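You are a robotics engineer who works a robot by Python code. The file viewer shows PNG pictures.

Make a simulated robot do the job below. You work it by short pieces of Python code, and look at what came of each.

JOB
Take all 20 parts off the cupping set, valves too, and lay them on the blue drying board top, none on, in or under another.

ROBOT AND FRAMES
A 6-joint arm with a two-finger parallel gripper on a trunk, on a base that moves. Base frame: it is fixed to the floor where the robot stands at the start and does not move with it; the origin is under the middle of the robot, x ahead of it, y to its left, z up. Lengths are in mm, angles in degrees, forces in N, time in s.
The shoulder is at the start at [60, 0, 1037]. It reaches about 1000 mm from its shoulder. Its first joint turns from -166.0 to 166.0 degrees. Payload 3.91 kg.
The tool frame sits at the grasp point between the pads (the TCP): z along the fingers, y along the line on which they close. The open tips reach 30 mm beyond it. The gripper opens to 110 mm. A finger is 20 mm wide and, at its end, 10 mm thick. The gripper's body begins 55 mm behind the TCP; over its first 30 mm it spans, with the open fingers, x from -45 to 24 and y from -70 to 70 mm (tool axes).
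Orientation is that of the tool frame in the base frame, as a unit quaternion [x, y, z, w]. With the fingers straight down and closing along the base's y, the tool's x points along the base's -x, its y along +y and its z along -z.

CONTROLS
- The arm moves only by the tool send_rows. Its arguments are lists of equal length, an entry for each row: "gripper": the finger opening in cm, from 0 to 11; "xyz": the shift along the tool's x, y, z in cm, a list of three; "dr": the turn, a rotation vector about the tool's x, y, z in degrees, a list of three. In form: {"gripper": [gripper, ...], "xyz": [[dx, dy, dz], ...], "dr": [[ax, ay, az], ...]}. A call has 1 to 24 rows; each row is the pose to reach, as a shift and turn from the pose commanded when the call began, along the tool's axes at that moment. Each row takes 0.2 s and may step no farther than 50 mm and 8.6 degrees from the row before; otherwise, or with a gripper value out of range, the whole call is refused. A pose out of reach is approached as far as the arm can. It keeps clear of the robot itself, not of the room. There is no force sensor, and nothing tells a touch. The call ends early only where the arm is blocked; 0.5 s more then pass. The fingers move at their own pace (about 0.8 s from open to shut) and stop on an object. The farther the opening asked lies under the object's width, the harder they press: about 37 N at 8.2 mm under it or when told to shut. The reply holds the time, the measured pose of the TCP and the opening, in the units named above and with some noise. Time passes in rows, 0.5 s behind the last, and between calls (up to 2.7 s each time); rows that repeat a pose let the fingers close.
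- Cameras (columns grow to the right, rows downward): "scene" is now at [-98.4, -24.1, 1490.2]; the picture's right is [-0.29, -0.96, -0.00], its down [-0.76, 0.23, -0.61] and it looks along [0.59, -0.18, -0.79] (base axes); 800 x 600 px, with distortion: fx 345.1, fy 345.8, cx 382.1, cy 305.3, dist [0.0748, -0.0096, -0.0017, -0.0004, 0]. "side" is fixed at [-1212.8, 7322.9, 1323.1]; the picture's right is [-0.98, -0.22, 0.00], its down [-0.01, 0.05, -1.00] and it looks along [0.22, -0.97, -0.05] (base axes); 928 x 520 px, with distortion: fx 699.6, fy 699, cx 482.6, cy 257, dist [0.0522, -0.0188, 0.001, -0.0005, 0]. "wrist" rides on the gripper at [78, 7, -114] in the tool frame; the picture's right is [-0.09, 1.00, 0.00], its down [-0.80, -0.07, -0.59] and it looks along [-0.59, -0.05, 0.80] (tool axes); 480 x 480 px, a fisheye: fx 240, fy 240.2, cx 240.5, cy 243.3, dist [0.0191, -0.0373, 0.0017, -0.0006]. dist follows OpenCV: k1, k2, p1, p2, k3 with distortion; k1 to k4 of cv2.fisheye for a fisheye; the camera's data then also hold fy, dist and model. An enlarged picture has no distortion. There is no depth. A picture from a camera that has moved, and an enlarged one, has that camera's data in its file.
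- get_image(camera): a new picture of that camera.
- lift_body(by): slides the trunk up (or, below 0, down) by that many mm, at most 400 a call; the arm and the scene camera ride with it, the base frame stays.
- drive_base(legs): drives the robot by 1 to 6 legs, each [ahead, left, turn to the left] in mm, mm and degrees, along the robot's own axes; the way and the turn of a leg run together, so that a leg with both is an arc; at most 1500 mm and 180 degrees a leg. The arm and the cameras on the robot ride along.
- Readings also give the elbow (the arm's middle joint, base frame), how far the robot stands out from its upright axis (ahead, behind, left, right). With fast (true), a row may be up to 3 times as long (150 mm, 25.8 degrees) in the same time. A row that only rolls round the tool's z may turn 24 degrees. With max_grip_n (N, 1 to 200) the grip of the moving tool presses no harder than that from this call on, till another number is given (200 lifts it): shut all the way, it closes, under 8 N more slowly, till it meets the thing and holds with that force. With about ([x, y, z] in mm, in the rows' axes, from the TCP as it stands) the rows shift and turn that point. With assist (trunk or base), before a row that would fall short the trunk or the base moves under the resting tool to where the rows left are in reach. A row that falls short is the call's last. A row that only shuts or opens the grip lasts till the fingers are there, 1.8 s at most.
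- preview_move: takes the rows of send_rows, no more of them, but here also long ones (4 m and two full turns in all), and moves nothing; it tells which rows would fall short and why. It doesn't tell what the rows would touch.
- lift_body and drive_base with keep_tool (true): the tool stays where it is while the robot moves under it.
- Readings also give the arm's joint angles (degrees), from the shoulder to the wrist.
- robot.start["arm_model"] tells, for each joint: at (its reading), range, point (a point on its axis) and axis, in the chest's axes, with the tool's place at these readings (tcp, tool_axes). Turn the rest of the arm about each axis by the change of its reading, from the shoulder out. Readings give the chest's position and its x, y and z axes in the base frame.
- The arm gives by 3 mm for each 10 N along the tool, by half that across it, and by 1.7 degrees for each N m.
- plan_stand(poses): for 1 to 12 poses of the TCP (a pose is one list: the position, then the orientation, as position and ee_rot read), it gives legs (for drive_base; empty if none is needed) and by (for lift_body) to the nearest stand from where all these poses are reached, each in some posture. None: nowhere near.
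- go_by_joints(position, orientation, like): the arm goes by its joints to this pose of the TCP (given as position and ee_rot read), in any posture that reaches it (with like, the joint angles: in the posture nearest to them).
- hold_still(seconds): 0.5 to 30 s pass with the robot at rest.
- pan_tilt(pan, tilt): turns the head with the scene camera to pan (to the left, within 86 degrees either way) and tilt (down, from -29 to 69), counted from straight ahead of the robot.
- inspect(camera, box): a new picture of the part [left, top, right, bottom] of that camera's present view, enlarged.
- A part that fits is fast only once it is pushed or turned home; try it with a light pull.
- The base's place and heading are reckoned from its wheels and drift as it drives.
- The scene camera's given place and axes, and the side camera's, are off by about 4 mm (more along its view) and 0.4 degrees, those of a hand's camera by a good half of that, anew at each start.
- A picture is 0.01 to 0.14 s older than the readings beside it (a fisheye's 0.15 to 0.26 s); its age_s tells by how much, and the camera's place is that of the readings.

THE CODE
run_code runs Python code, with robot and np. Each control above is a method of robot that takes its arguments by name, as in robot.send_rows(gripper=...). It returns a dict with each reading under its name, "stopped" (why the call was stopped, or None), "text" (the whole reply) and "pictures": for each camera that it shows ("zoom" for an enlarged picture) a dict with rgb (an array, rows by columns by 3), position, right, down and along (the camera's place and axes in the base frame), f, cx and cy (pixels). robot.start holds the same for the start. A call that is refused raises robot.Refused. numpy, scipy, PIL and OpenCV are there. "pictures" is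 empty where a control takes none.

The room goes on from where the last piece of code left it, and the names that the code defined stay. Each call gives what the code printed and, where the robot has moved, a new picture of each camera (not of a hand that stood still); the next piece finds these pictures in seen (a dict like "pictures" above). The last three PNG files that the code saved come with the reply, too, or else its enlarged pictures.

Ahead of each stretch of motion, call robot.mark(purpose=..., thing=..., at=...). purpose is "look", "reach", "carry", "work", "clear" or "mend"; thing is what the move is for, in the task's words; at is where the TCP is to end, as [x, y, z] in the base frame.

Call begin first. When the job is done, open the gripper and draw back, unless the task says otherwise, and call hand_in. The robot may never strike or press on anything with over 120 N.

Request:
begin()

```text
The code runs in /workdir/runs/start0.
time: 0.0
position: [52.6, -448.2, 1035.2]
ee_rot: [0.0, 1.0, 0.0, 0.0]
finger_gap: 109.9
joint angles: [82.6, 25.9, 0.0, 90.6, 0.0, 63.5, -82.6]
elbow: [75.8, -145.1, 1444.9]
trunk travel left (down, up): [-452.0, 88.0]
robot x, y, heading: [-2.2, -0.2, -0.1]
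stands out: [280.0, 280.0, 280.0, 519.0]
chest position: [-0.4, -1.8, 1037.4]
chest axes: [[1.0, 0.0, 0.0004], [0.0, 1.0, 0.0014], [-0.0004, -0.0014, 1.0]]
head pan, tilt: [-16.9, 52.3]
at 0 s; pictures: scene, wrist, side
```

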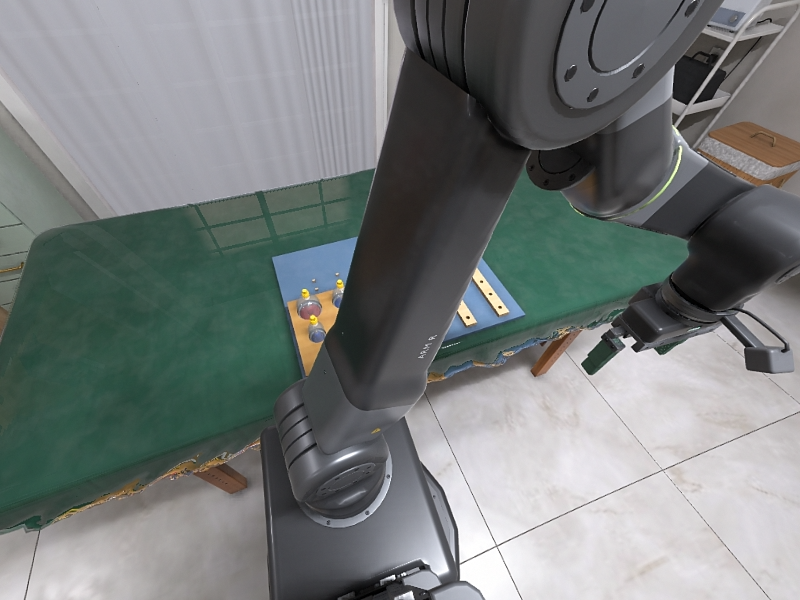

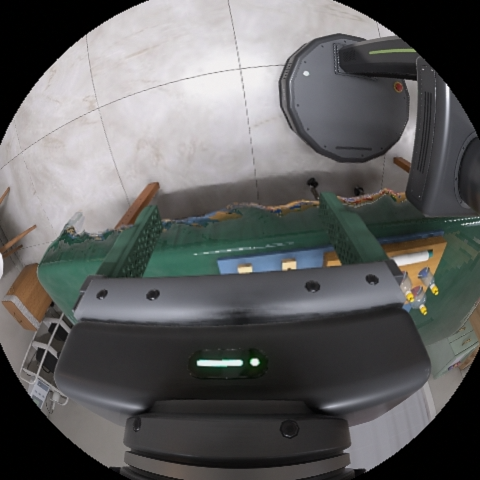

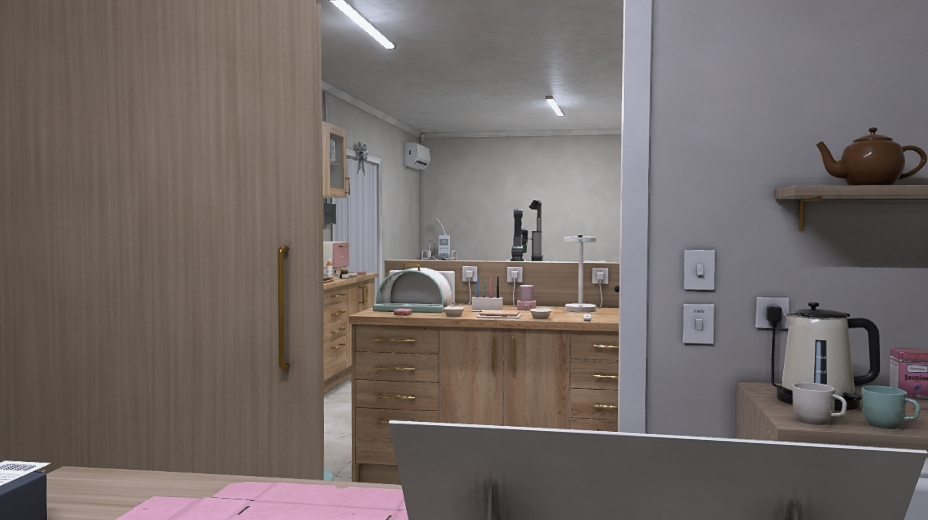

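```python
import json
print({k:v for k,v in robot.start.items() if k not in ('pictures','text')})
for k,v in robot.start['pictures'].items():
    print(k,{a:b for a,b in v.items() if a!='rgb'})
r=robot.inspect(camera='scene',box=[260,230,400,390])
r=robot.inspect(camera='scene',box=[420,230,560,370])
r=robot.inspect(camera='wrist',box=[330,210,470,350])
```

```text
{'stopped': None, 'time': 0.0, 'position': [52.6, -448.2, 1035.2], 'ee_rot': [0.0, 1.0, 0.0, 0.0], 'finger_gap': 109.9, 'joint angles': [82.6, 25.9, 0.0, 90.6, 0.0, 63.5, -82.6], 'elbow': [75.8, -145.1, 1444.9], 'trunk travel left (down, up)': [-452.0, 88.0], 'robot x, y, heading': [-2.2, -0.2, -0.1], 'stands out': [280.0, 280.0, 280.0, 519.0], 'chest position': [-0.4, -1.8, 1037.4], 'chest axes': [[1.0, 0.0, 0.0004], [0.0, 1.0, 0.0014], [-0.0004, -0.0014, 1.0]], 'head pan, tilt': [-16.9, 52.3], 'arm_model': {'at': [82.62, 25.88, 0.0, 90.58, -0.01, 63.51, -82.6], 'range': [[-164.0, 164.0], [-84.0, 118.0], [0.0, 0.0], [2.0, 152.0], [-164.0, 164.0], [-115.0, 115.0], [-172.0, 172.0]], 'point': [[60.4, 1.2, -179.9], [60.4, 1.5, 0.1], [67.7, -54.2, 116.2], [78.9, -139.5, 409.0], [89.3, -219.8, 313.0], [52.8, -445.7, 204.2], [52.8, -445.8, 134.2]], 'axis': [[-0.0004, -0.0014, -1.0], [0.9917, 0.1285, -0.0006], [0.0, 0.0, 0.0], [0.9917, 0.1285, -0.0006], [0.1148, -0.8884, -0.4445], [0.9917, 0.1286, -0.0008], [-0.0006, -0.0017, -1.0]], 'slides': [False, False, False, False, False, False, False], 'tcp': [52.7, -446.0, -0.8], 'tool_axes': [[-1.0, 0.0002, 0.0006], [0.0002, 1.0, -0.0017], [-0.0006, -0.0017, -1.0]]}}
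scene {'position': array([ -98.4,  -24.1, 1490.2]), 'right': array([-0.2907, -0.9568, -0.0015]), 'down': array([-0.7569,  0.2309, -0.6114]), 'along': array([ 0.5853, -0.1766, -0.7913]), 'f': 345.1, 'cx': 382.1, 'cy': 305.3, 'fy': 345.8, 'dist': array([ 0.0748, -0.0096, -0.0017, -0.0004,  0.    ]), 'model': 'radial', 'age_s': 0.039}
wrist {'position': array([ -26.1, -442. , 1148.4]), 'right': array([0.0879, 0.9961, 0.002 ]), 'down': array([ 0.8012, -0.0719,  0.594 ]), 'along': array([ 0.5919, -0.0506, -0.8044]), 'f': 240.0, 'cx': 240.5, 'cy': 243.3, 'fy': 240.2, 'dist': array([ 0.0191, -0.0373,  0.0017, -0.0006]), 'model': 'fisheye', 'age_s': 0.236}
side {'position': array([-1212.8,  7322.9,  1323.1]), 'right': array([-0.9755, -0.2201,  0.    ]), 'down': array([-0.0107,  0.0475, -0.9988]), 'along': array([ 0.2198, -0.9743, -0.0487]), 'f': 699.6, 'cx': 482.6, 'cy': 257.0, 'fy': 699.0, 'dist': array([ 0.0522, -0.0188,  0.001 , -0.0005,  0.    ]), 'model': 'radial', 'age_s': 0.088}
at 0 s; pictures: 002_zoom.png, 003_zoom.png, 004_zoom.png
```

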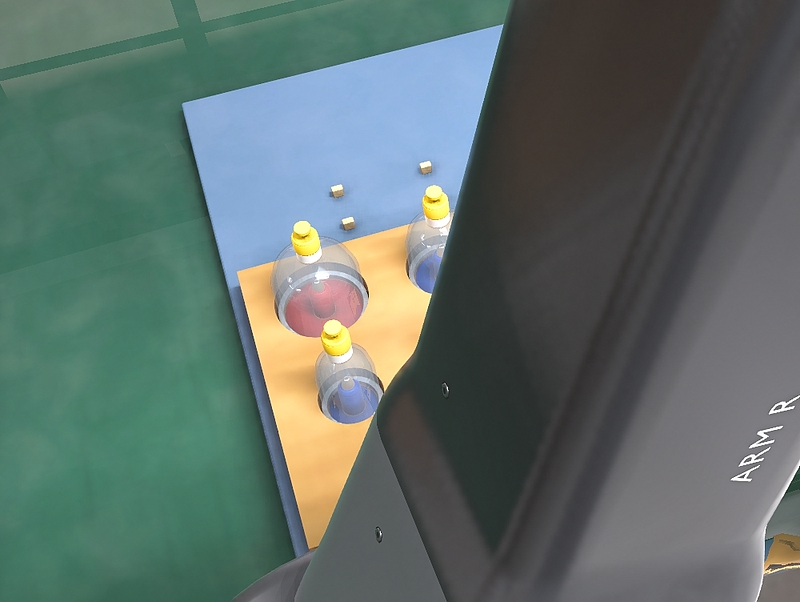

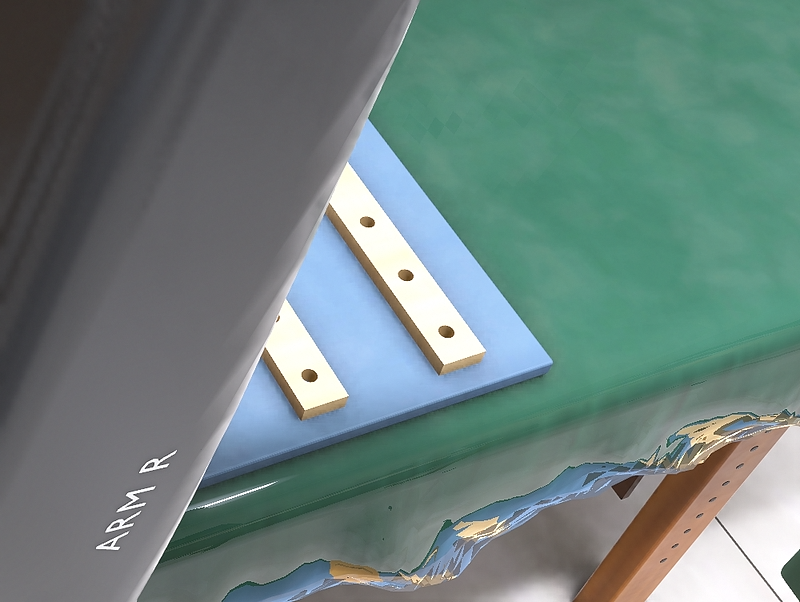

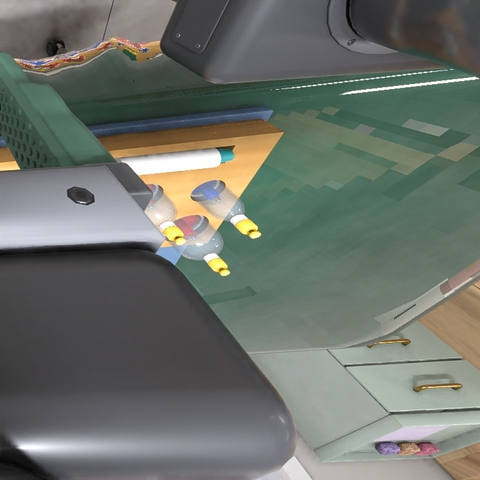

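```python
import cv2, numpy as np
from PIL import Image
from scipy.spatial.transform import Rotation as R
def ray(c,u,v):
    fy=c.get('fy',c['f'])
    K=np.array([[c['f'],0,c['cx']],[0,fy,c['cy']],[0,0,1.]])
    p=np.array([[[u,v]]],float)
    m=c.get('model')
    if m=='fisheye':
        x=np.array([(u-c['cx'])/c['f'],(v-c['cy'])/fy]); td=np.linalg.norm(x); th=td;k=c['dist']
        for i in range(30):
            th=td/(1+k[0]*th**2+k[1]*th**4+k[2]*th**6+k[3]*th**8)
        d=np.array([*(x/max(td,1e-9)*np.sin(th)),np.cos(th)])
    elif c.get('dist') is not None and np.any(c['dist']):
        x=cv2.undistortPoints(p,K,np.array(c['dist'],float))[0,0]; d=np.array([*x,1])
    else:
        d=np.array([(u-c['cx'])/c['f'],(v-c['cy'])/fy,1])
    w=d[0]*np.array(c['right'])+d[1]*np.array(c['down'])+d[2]*np.array(c['along'])
    return np.array(c['position'],float),w/np.linalg.norm(w)
def proj(c,P):
    P=np.atleast_2d(np.array(P,float))-c['position']
    q=np.stack([P@c['right'],P@c['down'],P@c['along']],1)
    fy=c.get('fy',c['f']);m=c.get('model')
    if m=='fisheye':
        r=np.hypot(q[:,0],q[:,1]);th=np.arctan2(r,q[:,2]);k=c['dist']
        td=th*(1+k[0]*th**2+k[1]*th**4+k[2]*th**6+k[3]*th**8)
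        x=q[:,:2]/np.maximum(r,1e-9)[:,None]*td[:,None]
    else:
        x=q[:,:2]/q[:,2:]
        if c.get('dist') is not None and np.any(c['dist']):
            k1,k2,p1,p2,k3=c['dist'];r2=(x**2).sum(1);a,b=x[:,0],x[:,1]
            s=1+k1*r2+k2*r2**2+k3*r2**3
            x=np.stack([a*s+2*p1*a*b+p2*(r2+2*a*a),b*s+p1*(r2+2*b*b)+2*p2*a*b],1)
    return np.stack([x[:,0]*c['f']+c['cx'],x[:,1]*fy+c['cy']],1)
def onz(c,u,v,z):
    o,d=ray(c,u,v);return o+d*(z-o[2])/d[2]
def tri(obs):
    A=np.zeros((3,3));b=np.zeros(3)
    rs=[ray(*o) for o in obs]
    for o,d in rs:
        M=np.eye(3)-np.outer(d,d);A+=M;b+=M@o
    P=np.linalg.solve(A,b)
    return P,[round(float(np.linalg.norm(np.cross(P-o,d))),2) for o,d in rs]
np.set_printoptions(precision=2,suppress=True,linewidth=160)
z1=robot.inspect(camera='scene',box=[260,230,400,390])['pictures']['zoom']
z2=robot.inspect(camera='scene',box=[420,230,560,370])['pictures']['zoom']
z3=robot.inspect(camera='wrist',box=[330,210,470,350])['pictures']['zoom']
print({a:b for a,b in z1.items() if a!='rgb'})
print({a:b for a,b in z3.items() if a!='rgb'})
print(tri([(z1,302,228),(z3,225,272)]))
print(tri([(z1,333,327),(z3,256,234)]))
print(tri([(z1,433,192),(z3,180,241)]))
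print(tri([(z1,238,270),(z3,256,234)]))
```

```text
{'position': array([ -98.4,  -24.1, 1490.2]), 'right': array([-0.29, -0.96, -0.  ]), 'down': array([-0.76,  0.23, -0.61]), 'along': array([ 0.59, -0.18, -0.79]), 'f': 1305.6, 'cx': 594.9, 'cy': 282.9, 'age_s': 0.039}
{'position': array([ -26.1, -442. , 1148.4]), 'right': array([0.09, 1.  , 0.  ]), 'down': array([ 0.8 , -0.07,  0.59]), 'along': array([ 0.59, -0.05, -0.8 ]), 'f': 363.3, 'cx': -143.0, 'cy': 134.1, 'age_s': 0.236}
(array([445.02,  -0.19, 875.98]), [3.41, 3.41])
(array([364.57,  -5.67, 877.25]), [3.17, 3.17])
(array([413.41, -74.4 , 878.37]), [30.23, 30.23])
(array([426.21,  47.18, 850.93]), [18.16, 18.16])
at 0 s; pictures: 005_zoom.png, 006_zoom.png, 007_zoom.png
```

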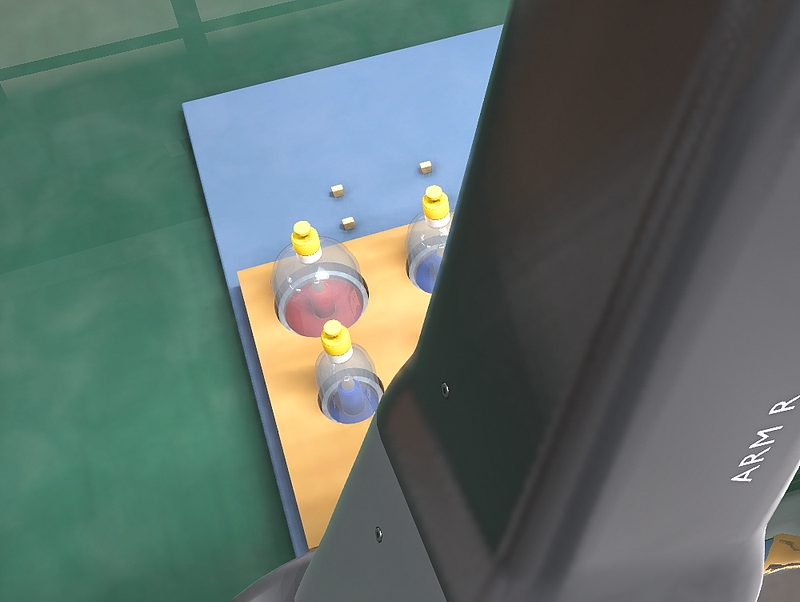

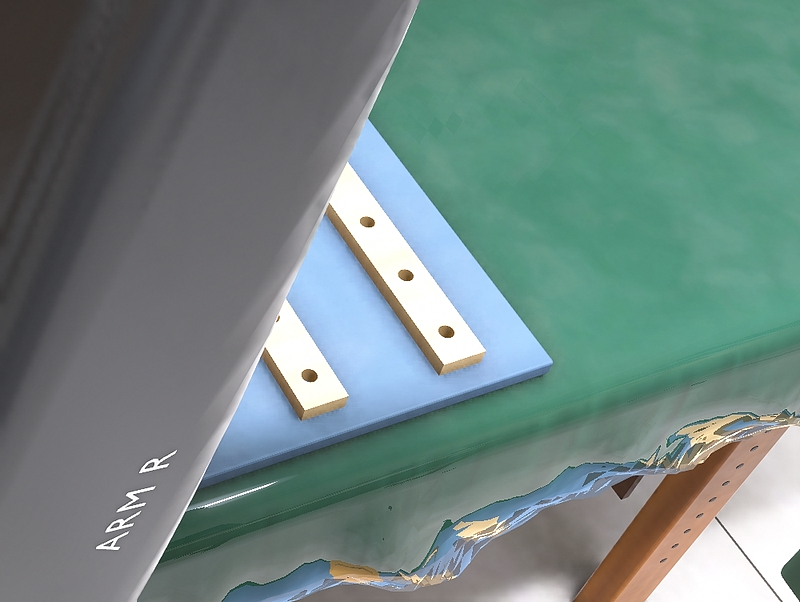

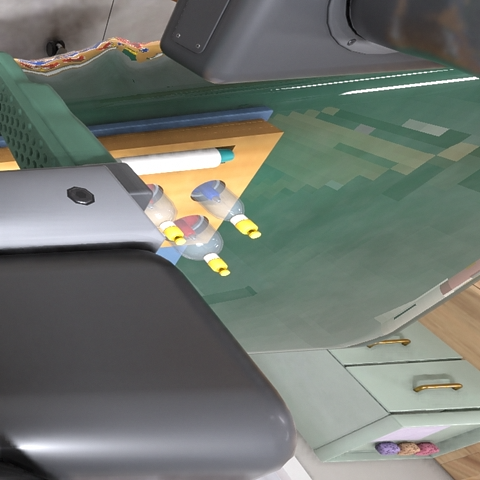

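```python
for z in (770,785,800):
    print(z,'far-left',onz(z1,183,103,z),'near-right',onz(z2,552,363,z),'tray FL',onz(z1,238,270,z+20))
z4=robot.inspect(camera='wrist',box=[200,200,340,340])['pictures']['zoom']
print('nl board',[onz(z3,272,112,z) for z in (770,785,800)])
print('nl tray',[onz(z3,284,133,z+20) for z in (770,785,800)])
print(robot.start['text'])
help(robot)
```

```text
770 far-left [697.97  71.14 770.  ] near-right [ 298.96 -525.29  770.  ] tray FL [501.34  49.65 790.  ]
785 far-left [681.38  69.16 785.  ] near-right [ 290.69 -514.85  785.  ] tray FL [488.49  48.07 805.  ]
800 far-left [664.79  67.18 800.  ] near-right [ 282.41 -504.41  800.  ] tray FL [475.64  46.49 820.  ]
nl board [array([264.42,  50.78, 770.  ]), array([252.9 ,  31.24, 785.  ]), array([241.39,  11.71, 800.  ])]
nl tray [array([282.78,  57.52, 790.  ]), array([269.86,  36.62, 805.  ]), array([256.93,  15.71, 820.  ])]
time: 0.0
position: [52.6, -448.2, 1035.2]
ee_rot: [0.0, 1.0, 0.0, 0.0]
finger_gap: 109.9
joint angles: [82.6, 25.9, 0.0, 90.6, 0.0, 63.5, -82.6]
elbow: [75.8, -145.1, 1444.9]
trunk travel left (down, up): [-452.0, 88.0]
robot x, y, heading: [-2.2, -0.2, -0.1]
stands out: [280.0, 280.0, 280.0, 519.0]
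chest position: [-0.4, -1.8, 1037.4]
chest axes: [[1.0, 0.0, 0.0004], [0.0, 1.0, 0.0014], [-0.0004, -0.0014, 1.0]]
head pan, tilt: [-16.9, 52.3]
Help on Robot in module __main__ object:

class Robot(builtins.object)
 |  Methods defined here:
 |
 |  __getattr__(self, name)
 |
 |  __init__(self)
 |      Initialize self.  See help(type(self)) for accurate signature.
 |
 |  ----------------------------------------------------------------------
 |  Data descriptors defined here:
 |
 |  __dict__
 |      dictionary for instance variables
 |
 |  __weakref__
 |      list of weak references to the object
 |
 |  ----------------------------------------------------------------------
 |  Data and other attributes defined here:
 |
 |  Refused = <class '__main__.Refused'>
at 0 s; pictures: 008_zoom.png
```

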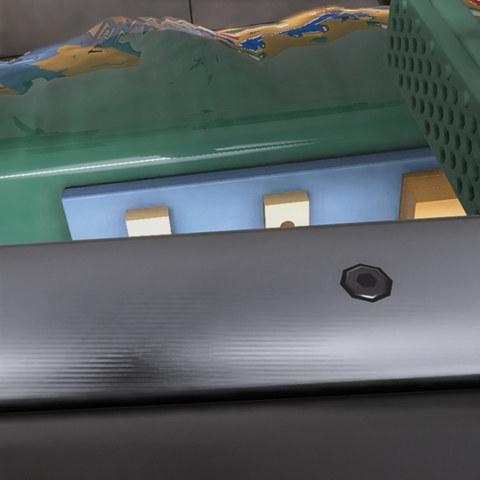

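```python
print(tri([(z2,552,363),(z4,62,188)]))
from scipy.spatial.transform import Slerp
S={'P':np.array([52.6,-448.0,1035.3]),'R':R.from_quat([0,1,0,0]),'g':110.0,'last':None}
DOWN=R.from_quat([0,1,0,0])
def ori(yaw=0,tilt=0,roll=0):
    # yaw about base z; tilt about tool y ; roll about tool x
    return R.from_euler('z',yaw,degrees=True)*DOWN*R.from_euler('y',tilt,degrees=True)*R.from_euler('x',roll,degrees=True)
def mkrows(poses):
    Ri=S['R'].inv()
    return dict(gripper=[float(np.clip(g/10,0,11)) for P,Q,g in poses],
      xyz=[[float(a) for a in Ri.apply(np.array(P)-S['P'])/10] for P,Q,g in poses],
      dr=[[float(a) for a in (Ri*Q).as_rotvec(degrees=True)] for P,Q,g in poses])
def plan(wps,step=45,astep=8.0):
    # wps: (P,Q,g[,step]) ; None keeps
    P0,Q0,g0=S['P'],S['R'],S['g'];out=[]
    for w in wps:
        P=P0 if w[0] is None else np.array(w[0],float);Q=Q0 if w[1] is None else w[1];g=g0 if w[2] is None else w[2]
        st=w[3] if len(w)>3 else step
        dv=(Q0.inv()*Q).as_rotvec(degrees=True)
        n=max(1,int(np.ceil(np.linalg.norm(P-P0)/st-1e-6)),int(np.ceil(np.linalg.norm(dv)/astep-1e-6)))
        for i in range(1,n+1):
            t=i/n;out.append((P0+(P-P0)*t,Q0*R.from_rotvec(dv*t,degrees=True),g))
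        P0,Q0,g0=P,Q,g
    return out
LOG=[]
def send(poses,verbose=True,**kw):
    for i in range(0,len(poses),24):
        ch=poses[i:i+24]
        r=robot.send_rows(**mkrows(ch),**kw)
        S['P'],S['R'],S['g']=np.array(ch[-1][0]),ch[-1][1],ch[-1][2];S['last']=r
        e=np.array(r['position'])-S['P'];ea=(R.from_quat(r['ee_rot'])*S['R'].inv()).as_rotvec(degrees=True)
        LOG.append((r['time'],S['P'].copy(),e,ea,r['finger_gap']))
        if verbose or r['stopped']: print('t',r['time'],'cmd',S['P'],'err',e,'aerr',ea,'gap',r['finger_gap'],'stopped',r['stopped'])
        if r['stopped']:
            print(r['text']);raise RuntimeError('stopped')
    return r
def go(wps,step=45,astep=8.0,**kw): return send(plan(wps,step,astep),**kw)
def prev(wps): 
    P0,Q0,g0=S['P'],S['R'],S['g'];o=[]
    for w in wps:
        P0=P0 if w[0] is None else np.array(w[0],float);Q0=Q0 if w[1] is None else w[1];g0=g0 if w[2] is None else w[2];o.append((P0,Q0,g0))
    return robot.preview_move(**mkrows(o))['text']
print(prev([((300,-440,1035),None,None),((480,-340,1035),None,None),((480,-100,1000),None,None),((365,-5,900),None,None),((300,-5,810),None,None)]))
robot.mark(purpose='reach',thing='cupping set',at=[490,-340,1035])
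r=go([((490,-340,1035),None,None)])
print(r['text'],r['pictures'].keys())
```

```text
(array([ 291.37, -518.93,  771.55]), [6.54, 6.54])
every row is in reach
t 3.2 cmd [ 490. -340. 1035.] err [-1.6 -0.4 -0.6] aerr [0. 0. 0.] gap 109.9 stopped None
time: 3.2
position: [488.4, -340.4, 1034.4]
ee_rot: [0.0, 1.0, 0.0, 0.0]
finger_gap: 109.9
joint angles: [31.7, 37.3, 0.0, 72.4, 0.1, 70.3, -31.7]
elbow: [248.0, -114.7, 1409.2]
joints allow a turn about the tool's z of: [200.0, -140.0]
trunk travel left (down, up): [-452.0, 88.0]
robot x, y, heading: [-2.2, -0.2, -0.1]
stands out: [576.0, 280.0, 280.0, 411.0]
chest position: [1.0, -0.2, 1037.0]
chest axes: [[1.0, 0.0, -0.001], [0.0, 1.0, 0.001], [0.001, -0.001, 1.0]]
head pan, tilt: [-16.9, 52.3] dict_keys([])
at 3 s; pictures: scene, wrist, side
```

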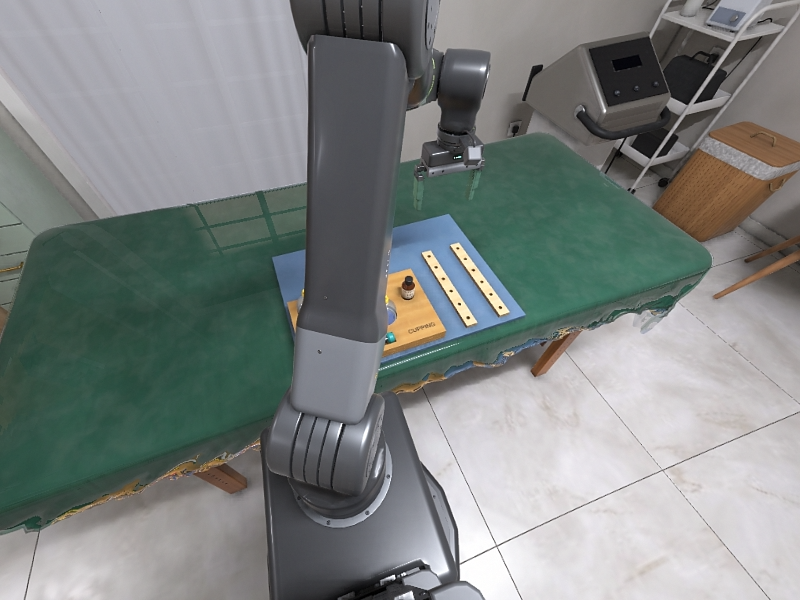

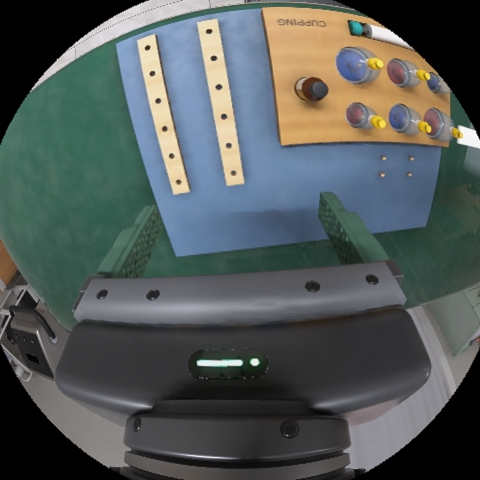

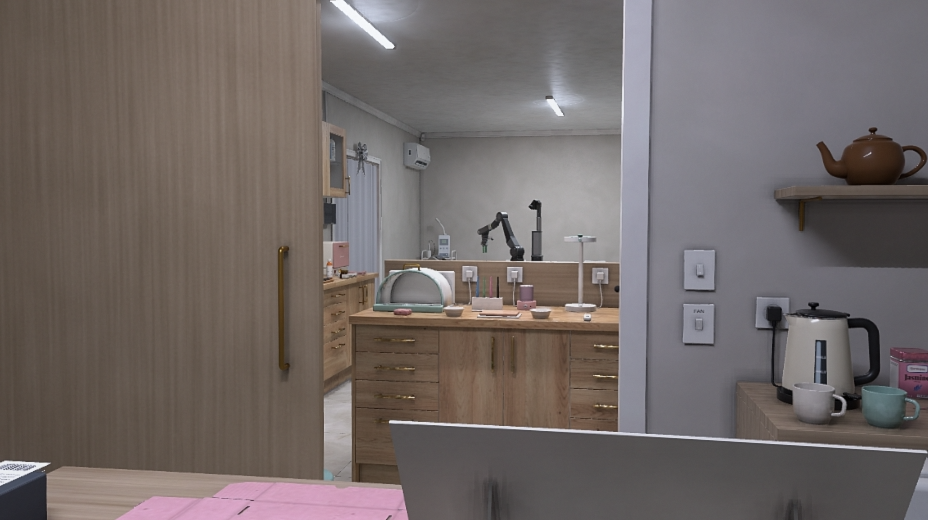

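```python
def zoom(cam,box): return robot.inspect(camera=cam,box=list(box))['pictures']['zoom']
A0=seen['wrist'];SC1=seen['scene']
A1=zoom('wrist',[320,0,480,160])
A2=zoom('wrist',[90,0,290,200])
A3=zoom('scene',[370,230,530,370])
```

```text
at 3 s; pictures: 012_zoom.png, 013_zoom.png, 014_zoom.png
```

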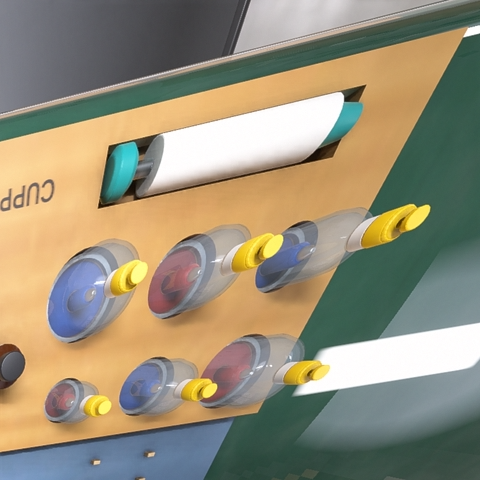

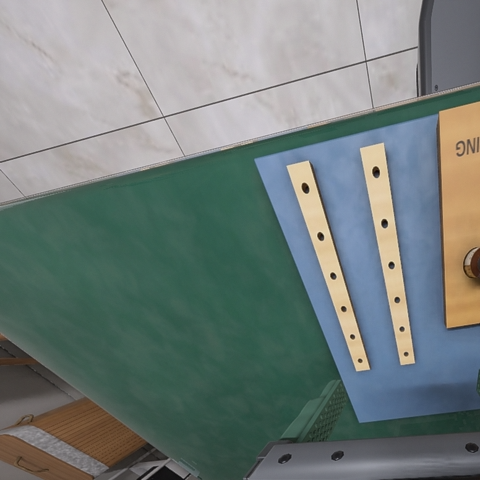

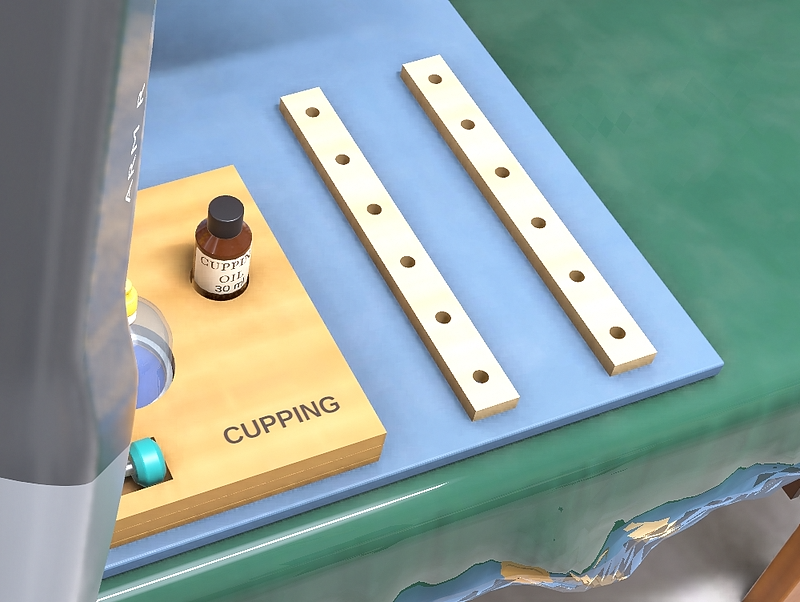

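```python
A4=zoom('wrist',[328,30,398,100])
A5=zoom('wrist',[340,85,420,165])
A6=zoom('wrist',[370,135,430,195])
```

```text
at 3 s; pictures: 015_zoom.png, 016_zoom.png, 017_zoom.png
```

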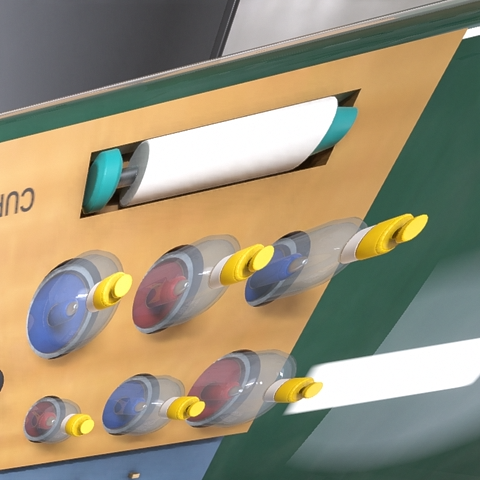

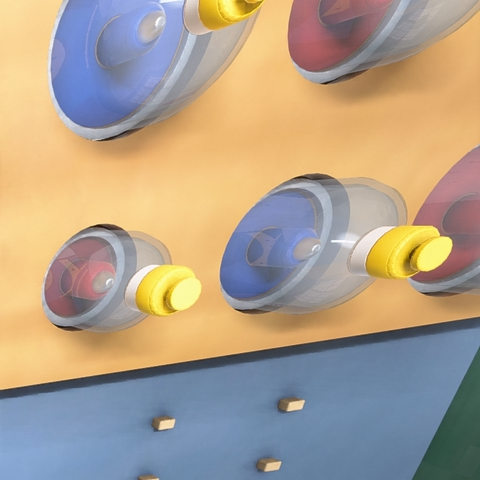

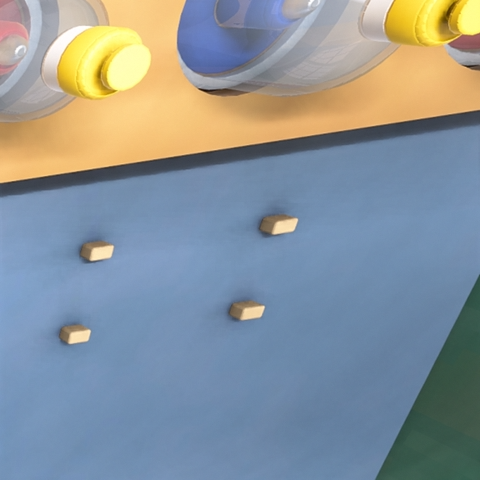

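```python
robot.mark(purpose='reach',thing='valves on the cups',at=[470,-110,975])
r=go([((470,-110,975),None,60)])
B0=robot.get_image(camera='wrist')['pictures']['wrist']
B1=zoom('wrist',[140,20,360,240])
```

```text
t 5.5 cmd [ 470. -110.  975.] err [-1.6 -4.   1.2] aerr [0.   0.23 0.  ] gap 59.7 stopped None
at 6 s; pictures: scene, wrist, side, 020_zoom.png
```

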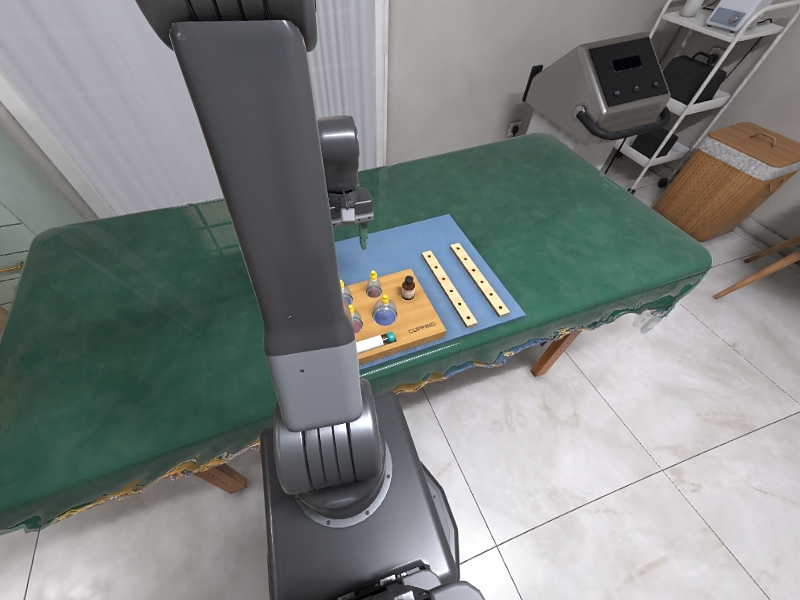

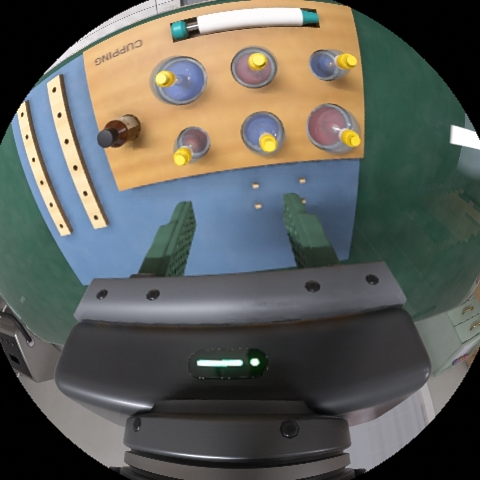

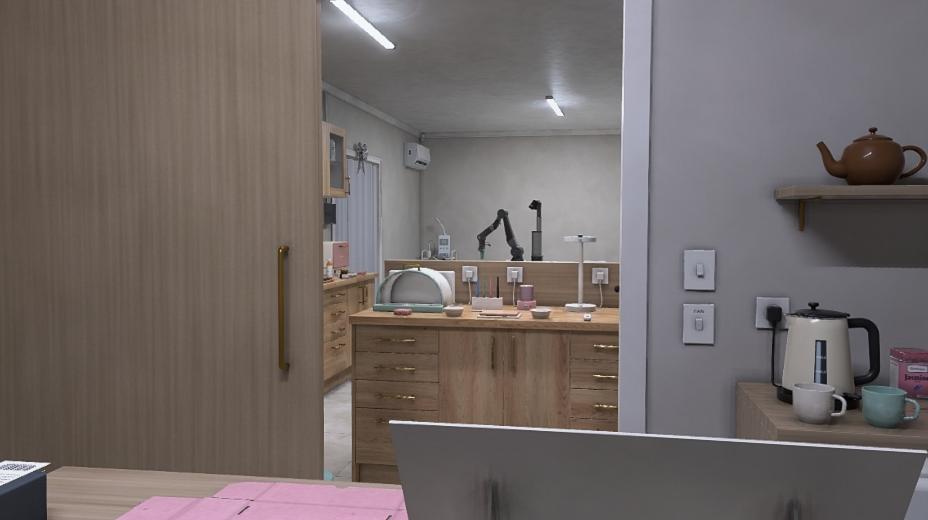

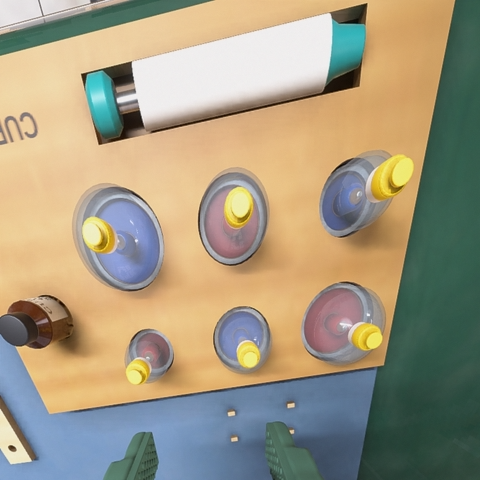

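```python
r=robot.get_image(camera='wrist');print(r['position'],r['ee_rot'])
B0=r['pictures']['wrist']
B1=zoom('wrist',[140,20,360,240])
B2=zoom('scene',[335,260,435,360])
B3=zoom('scene',[360,265,410,330])
for c in (A0,B0,B1,B2,B3): print({a:b for a,b in c.items() if a!='rgb'})
```

```text
Traceback (most recent call last):
  File "code8", line 2, in <module>
    r=robot.get_image(camera='wrist');print(r['position'],r['ee_rot'])
                                            ~^^^^^^^^^^^^
KeyError: 'position'
at 6 s; pictures: none, as the robot has not moved
```

```python
print(r['text'])
B0=r['pictures']['wrist']
B1=zoom('wrist',[140,20,360,240])
B2=zoom('scene',[335,260,435,360])
B3=zoom('scene',[360,265,410,330])
for c in (A0,B0,B1,B2,B3): print({a:b for a,b in c.items() if a!='rgb'})
```

```text
taken
{'position': array([ 411.8, -336. , 1147.5]), 'right': array([0.09, 1.  , 0.  ]), 'down': array([ 0.8 , -0.07,  0.59]), 'along': array([ 0.59, -0.05, -0.8 ]), 'f': 240.0, 'cx': 240.5, 'cy': 243.3, 'fy': 240.2, 'dist': array([ 0.02, -0.04,  0.  , -0.  ]), 'model': 'fisheye', 'age_s': 0.234}
{'position': array([ 390.6, -107.3, 1090. ]), 'right': array([0.09, 1.  , 0.  ]), 'down': array([ 0.8 , -0.07,  0.59]), 'along': array([ 0.59, -0.05, -0.81]), 'f': 240.0, 'cx': 240.5, 'cy': 243.3, 'fy': 240.2, 'dist': array([ 0.02, -0.04,  0.  , -0.  ]), 'model': 'fisheye', 'age_s': 0.237}
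{'position': array([ 390.6, -107.3, 1090. ]), 'right': array([0.09, 1.  , 0.  ]), 'down': array([ 0.8 , -0.07,  0.59]), 'along': array([ 0.59, -0.05, -0.81]), 'f': 290.4, 'cx': 212.3, 'cy': 483.8, 'age_s': 0.237}
{'position': array([ -96.4,  -22.4, 1490.3]), 'right': array([-0.29, -0.96,  0.  ]), 'down': array([-0.76,  0.23, -0.61]), 'along': array([ 0.58, -0.18, -0.79]), 'f': 2084.2, 'cx': 382.5, 'cy': 272.3, 'age_s': 0.041}
{'position': array([ -96.4,  -22.4, 1490.3]), 'right': array([-0.29, -0.96,  0.  ]), 'down': array([-0.76,  0.23, -0.61]), 'along': array([ 0.58, -0.18, -0.79]), 'f': 3205.1, 'cx': 372.8, 'cy': 372.5, 'age_s': 0.041}
at 6 s; pictures: 023_zoom.png, 024_zoom.png, 025_zoom.png
```

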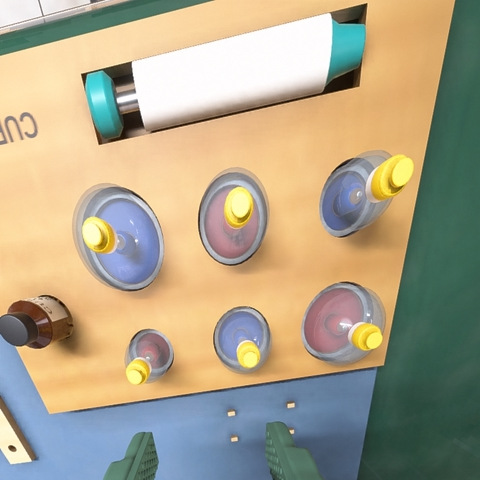

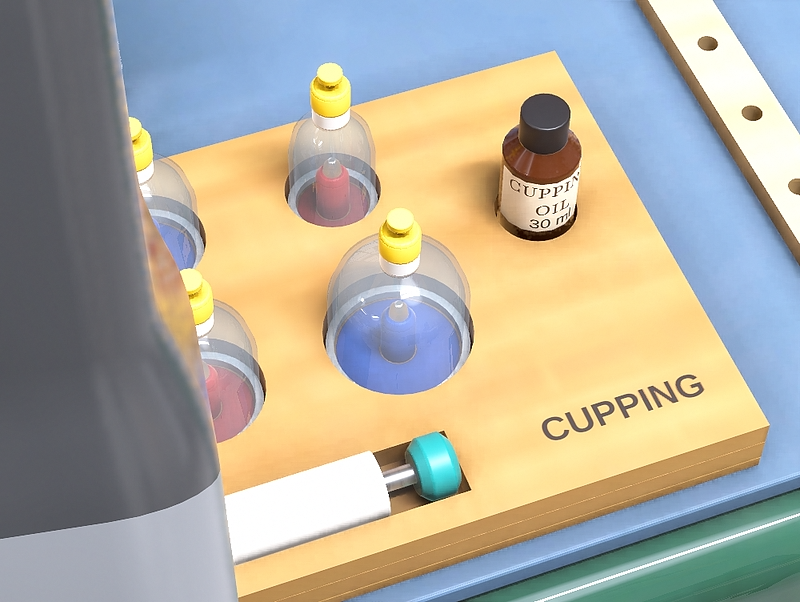

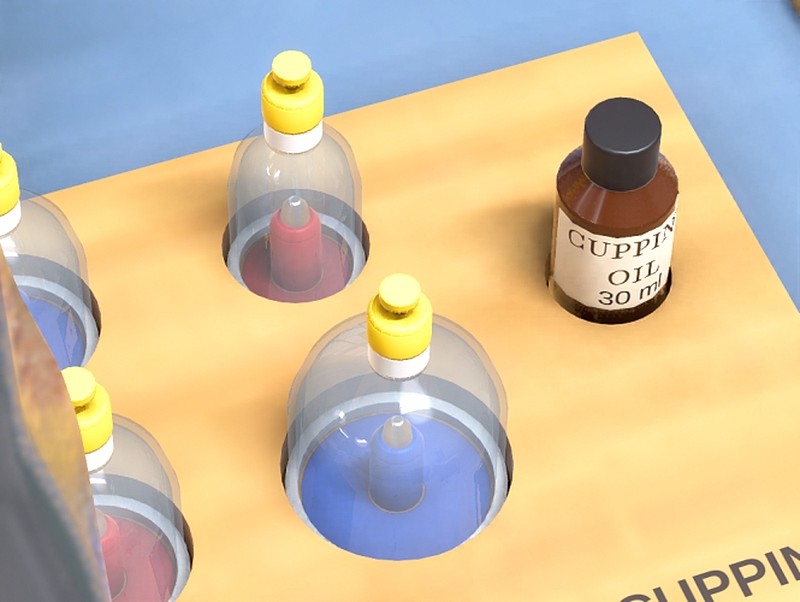

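```python
# valve knob tops
obs={
'c1 near-left(blue small)':[(z1,333,327),(A1,420,216),(B1,402,172)],
'c2 near-mid':[(A1,272,246),(B1,239,203),(B3,75,380)],
'c3 near-right':[(A1,139,272),(B1,93,233),(B3,399,289),(B2,399,219)],
'c4 far-left':[(z1,302,228),(A1,320,372),(B1,373,340)],
'c5 far-mid':[(z1,433,192),(A5,433,253),(B1,249,358)],
'c6 far-right':[(A5,185,294),(B1,134,376),(B3,291,65)],
'bottle':[(B1,15,329),(B3,623,121),(A3,227,208)],
}
for k,o in obs.items():
    print(k,*tri(o),' wrist only',tri([a for a in o if a[0]['position'][2]<1300]) if sum(a[0]['position'][2]<1300 for a in o)>1 else '')
print('tray FR',tri([(B1,50,413),(B3,638,32),(A2,447,327)]), tri([(B1,50,413),(A2,447,327)]))
print('tray FL',tri([(B1,384,365),(z1,238,270),(A1,259,413)]), tri([(B1,384,365),(A1,259,413)]))
print('tray NR',tri([(B0,83,53),(B2,768,426),(A2,440,110)]))
print('board NR',tri([(A2,255,158),(A3,723,363)]))
print('board FR',tri([(A2,358,422),(SC1,449,213.5)]))
print('board FL',tri([(A0,426,227),(z1,183,103),(B0,351,261)]))
print('blk',tri([(A6,100,251),(B1,231,413),]),tri([(A6,283,224),(B1,292,405),(z1,348,221)]),tri([(A6,77,334),(B1,234,439)]),tri([(A6,250,311),(z1,337,188)]))
for a,b in [((305,188),(617,333)),((360,361),(434,79)),((376,172),(481,377)),((406,354),(312,112))]:
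    print('hole',tri([(A2,*a),(A3,*b)]))
```

```text
c1 near-left(blue small) [360.86  -8.94 882.94] [3.27, 2.02, 1.33]  wrist only (array([359.64,  -8.92, 880.69]), [0.0, 0.0])
c2 near-mid [365.67 -91.26 884.25] [2.95, 1.57, 3.34]  wrist only (array([363.86, -90.41, 879.15]), [0.38, 0.38])
c3 near-right [ 370.52 -171.58  884.94] [3.53, 2.78, 1.94, 1.69]  wrist only (array([ 368.33, -171.27,  878.13]), [0.08, 0.08])
c4 far-left [438.62  -4.17 881.64] [4.87, 2.7, 2.33]  wrist only (array([437.41,  -4.01, 878.35]), [0.14, 0.14])
c5 far-mid [442.6  -86.24 883.41] [4.67, 2.84, 2.56]  wrist only (array([441.65, -86.16, 879.02]), [0.59, 0.59])
c6 far-right [ 447.22 -167.59  884.34] [2.83, 3.0, 4.14]  wrist only (array([ 446.54, -167.57,  878.82]), [0.65, 0.65])
bottle [ 411.31 -242.06  879.2 ] [4.68, 2.6, 2.22]  wrist only 
tray FR (array([ 493.15, -282.31,  814.59]), [3.89, 4.48, 2.94]) (array([ 493.53, -283.52,  806.18]), [0.06, 0.06])
tray FL (array([476.83,  44.76, 812.16]), [2.82, 4.77, 2.26]) (array([475.94,  45.61, 808.19]), [0.66, 0.66])
tray NR (array([ 286.95, -294.84,  811.77]), [2.18, 1.56, 1.65])
board NR (array([ 289.59, -511.36,  788.03]), [1.37, 1.37])
board FR (array([ 672.83, -473.81,  820.37]), [4.16, 4.16])
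board FL (array([677.4 ,  69.03, 781.19]), [4.41, 5.5, 2.7])
blk (array([519.83, -97.46, 783.92]), [0.2, 0.2]) (array([516.91, -32.22, 789.14]), [3.8, 2.5, 5.46]) (array([552.06, -95.65, 783.56]), [0.19, 0.19]) (array([550.94, -30.35, 788.92]), [4.93, 4.93])
hole (array([ 320.81, -457.59,  798.84]), [0.26, 0.26])
hole (array([ 538.16, -440.38,  808.9 ]), [1.49, 1.49])
hole (array([ 315.81, -369.1 ,  797.64]), [0.09, 0.09])
hole (array([ 535.2 , -354.44,  804.78]), [2.69, 2.69])
at 6 s; pictures: none, as the robot has not moved
```

```python
def ortho(c,z,x0,x1,y0,y1,s=1.5):
    # image: up=+x, left=+y
    xs=np.arange(x1,x0,-1/s);ys=np.arange(y1,y0,-1/s)
    X,Y=np.meshgrid(xs,ys,indexing='ij');P=np.stack([X.ravel(),Y.ravel(),np.full(X.size,z)],1)
    uv=proj(c,P).astype(np.float32).reshape(*X.shape,2)
    return cv2.remap(np.ascontiguousarray(c['rgb']),uv[...,0],uv[...,1],cv2.INTER_CUBIC)
def grid(im,x0,x1,y0,y1,s,d=50):
    im=im.copy()
    for x in range(int(np.ceil(x0/d))*d,int(x1),d):
        v=int(round((x1-x)*s));cv2.line(im,(0,v),(8,v),(255,0,0),1);cv2.putText(im,str(x),(10,v+4),0,0.4,(255,255,255),1)
        for y in range(int(np.ceil(y0/d))*d,int(y1),d):
            cv2.drawMarker(im,(int(round((y1-y)*s)),v),(255,0,0),0,5,1)
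    for y in range(int(np.ceil(y0/d))*d,int(y1),d):
        u=int(round((y1-y)*s));cv2.putText(im,str(y),(u-14,12),0,0.4,(255,255,255),1)
    return im
def save(im,n): Image.fromarray(im).save(n)
box=(240,730,-550,110)
save(grid(ortho(A0,779,*box),*box,1.5),'oA.png')
B4=zoom('scene',[377,291,393,311])
save(B4['rgb'],'v.png')
B5=zoom('wrist',[160,170,320,290])
save(B5['rgb'],'f.png')
```

```text
at 6 s; pictures: oA.png, v.png, f.png
```

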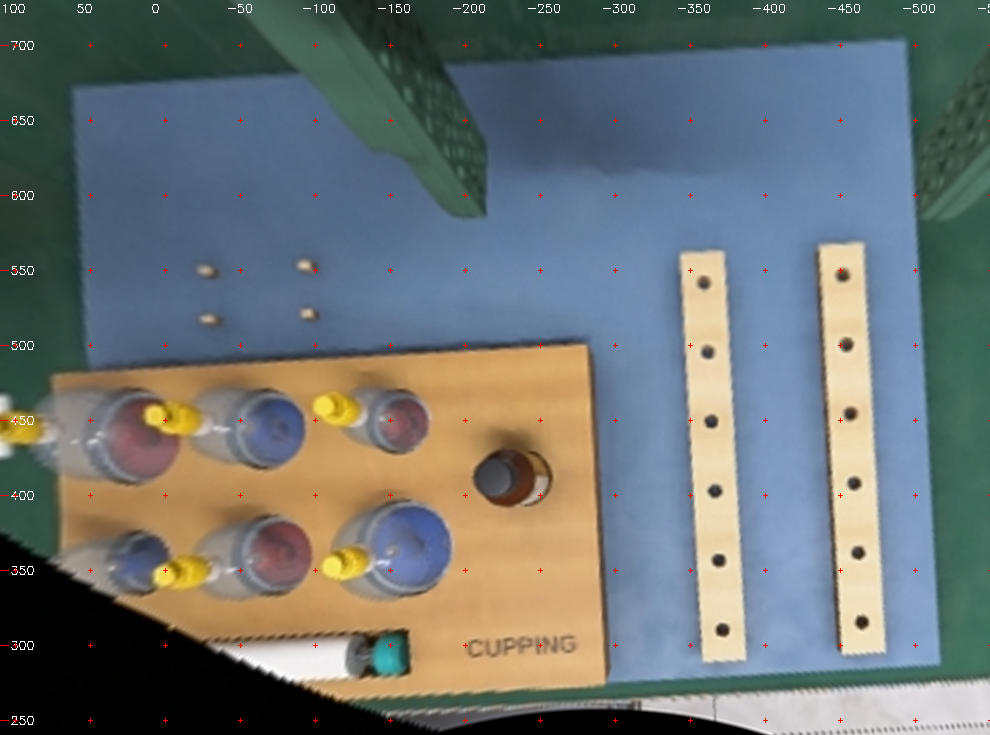

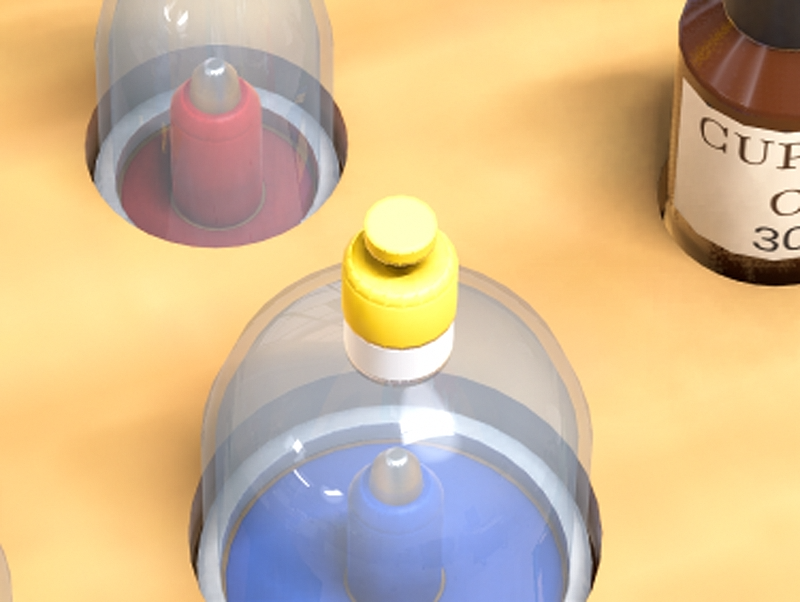

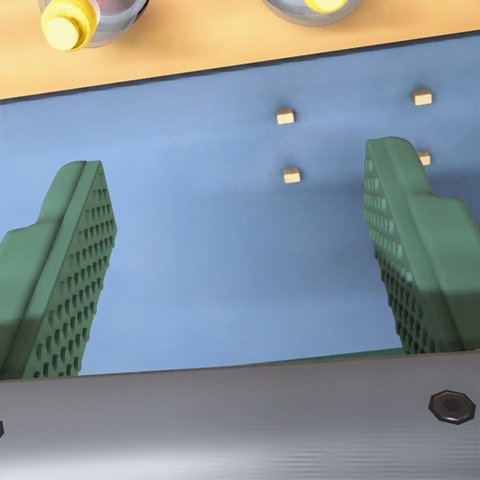

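```python
np.set_printoptions(precision=3,suppress=True,linewidth=160)
for i in range(3):
    r=robot.get_image(camera='wrist');c=r['pictures']['wrist'];print(r.keys(),c['position'],c['along'],c['right'])
print(robot.preview_move(gripper=[6],xyz=[[0,0,0]],dr=[[0,0,0]]))
print(S['last']['text'])
# camera in tool frame (nominal)
def axes(c): return np.stack([c['right'],c['down'],c['along']],1)
c0=robot.start['pictures']['wrist']
print(DOWN.inv().as_matrix()@axes(c0))
print(DOWN.inv().as_matrix()@axes(A0))
print(DOWN.inv().as_matrix()@axes(B0))
MR=DOWN.inv().as_matrix()@axes(A0); MP=np.array([78,7,-114.])
def toolcam(c,MP=MP,MR=MR):
    d=dict(c);d['position']=MP;d['right'],d['down'],d['along']=MR.T;return d
t=toolcam(B5)
pts=np.array([[10,-29.85,30],[-10,-29.85,30],[10,29.85,30],[-10,29.85,30]])
print(proj(t,pts))
F1=zoom('wrist',[165,190,215,240]);F2=zoom('wrist',[265,180,315,230])
print(proj(toolcam(F1),pts),proj(toolcam(F2),pts))
```

```text
dict_keys(['stopped', 'text', 'taken', 'pictures']) [ 390.6 -107.3 1090. ] [ 0.59  -0.051 -0.806] [0.089 0.996 0.002]
dict_keys(['stopped', 'text', 'taken', 'pictures']) [ 390.6 -107.3 1090. ] [ 0.59  -0.051 -0.806] [0.089 0.996 0.002]
dict_keys(['stopped', 'text', 'taken', 'pictures']) [ 390.6 -107.3 1090. ] [ 0.59  -0.051 -0.806] [0.089 0.996 0.002]
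{'stopped': None, 'text': 'every row is in reach', 'every row is in reach': '', 'pictures': {}}
time: 5.5
position: [468.4, -114.0, 976.2]
ee_rot: [0.0, 1.0, 0.0, -0.002]
finger_gap: 59.7
joint angles: [6.7, 28.5, 0.0, 98.6, 0.0, 53.0, -6.6]
elbow: [219.8, -19.8, 1437.9]
joints allow a turn about the tool's z of: [180.0, -160.0]
trunk travel left (down, up): [-452.0, 88.0]
robot x, y, heading: [-2.2, -0.2, -0.1]
stands out: [526.0, 280.0, 280.0, 280.0]
chest position: [0.6, -0.6, 1038.3]
chest axes: [[1.0, 0.0, -0.0009], [0.0, 1.0, 0.0003], [0.0009, -0.0003, 1.0]]
head pan, tilt: [-16.9, 52.3]
[[-0.088 -0.801 -0.592]
 [ 0.996 -0.072 -0.051]
 [-0.002 -0.594  0.804]]
[[-0.088 -0.801 -0.592]
 [ 0.996 -0.072 -0.051]
 [-0.001 -0.594  0.804]]
[[-0.089 -0.802 -0.59 ]
 [ 0.996 -0.072 -0.051]
 [-0.002 -0.593  0.806]]
[[109.831 160.138]
 [125.978 232.002]
 [365.286 139.166]
 [363.596 213.842]]
[[280.993 138.782]
 [324.005 330.214]
 [961.473  82.918]
 [956.972 281.839]] [[-495.407  216.982]
 [-452.395  408.414]
 [ 185.073  161.118]
 [ 180.572  360.039]]
at 6 s; pictures: scene, wrist, side, 032_zoom.png, 033_zoom.png
```

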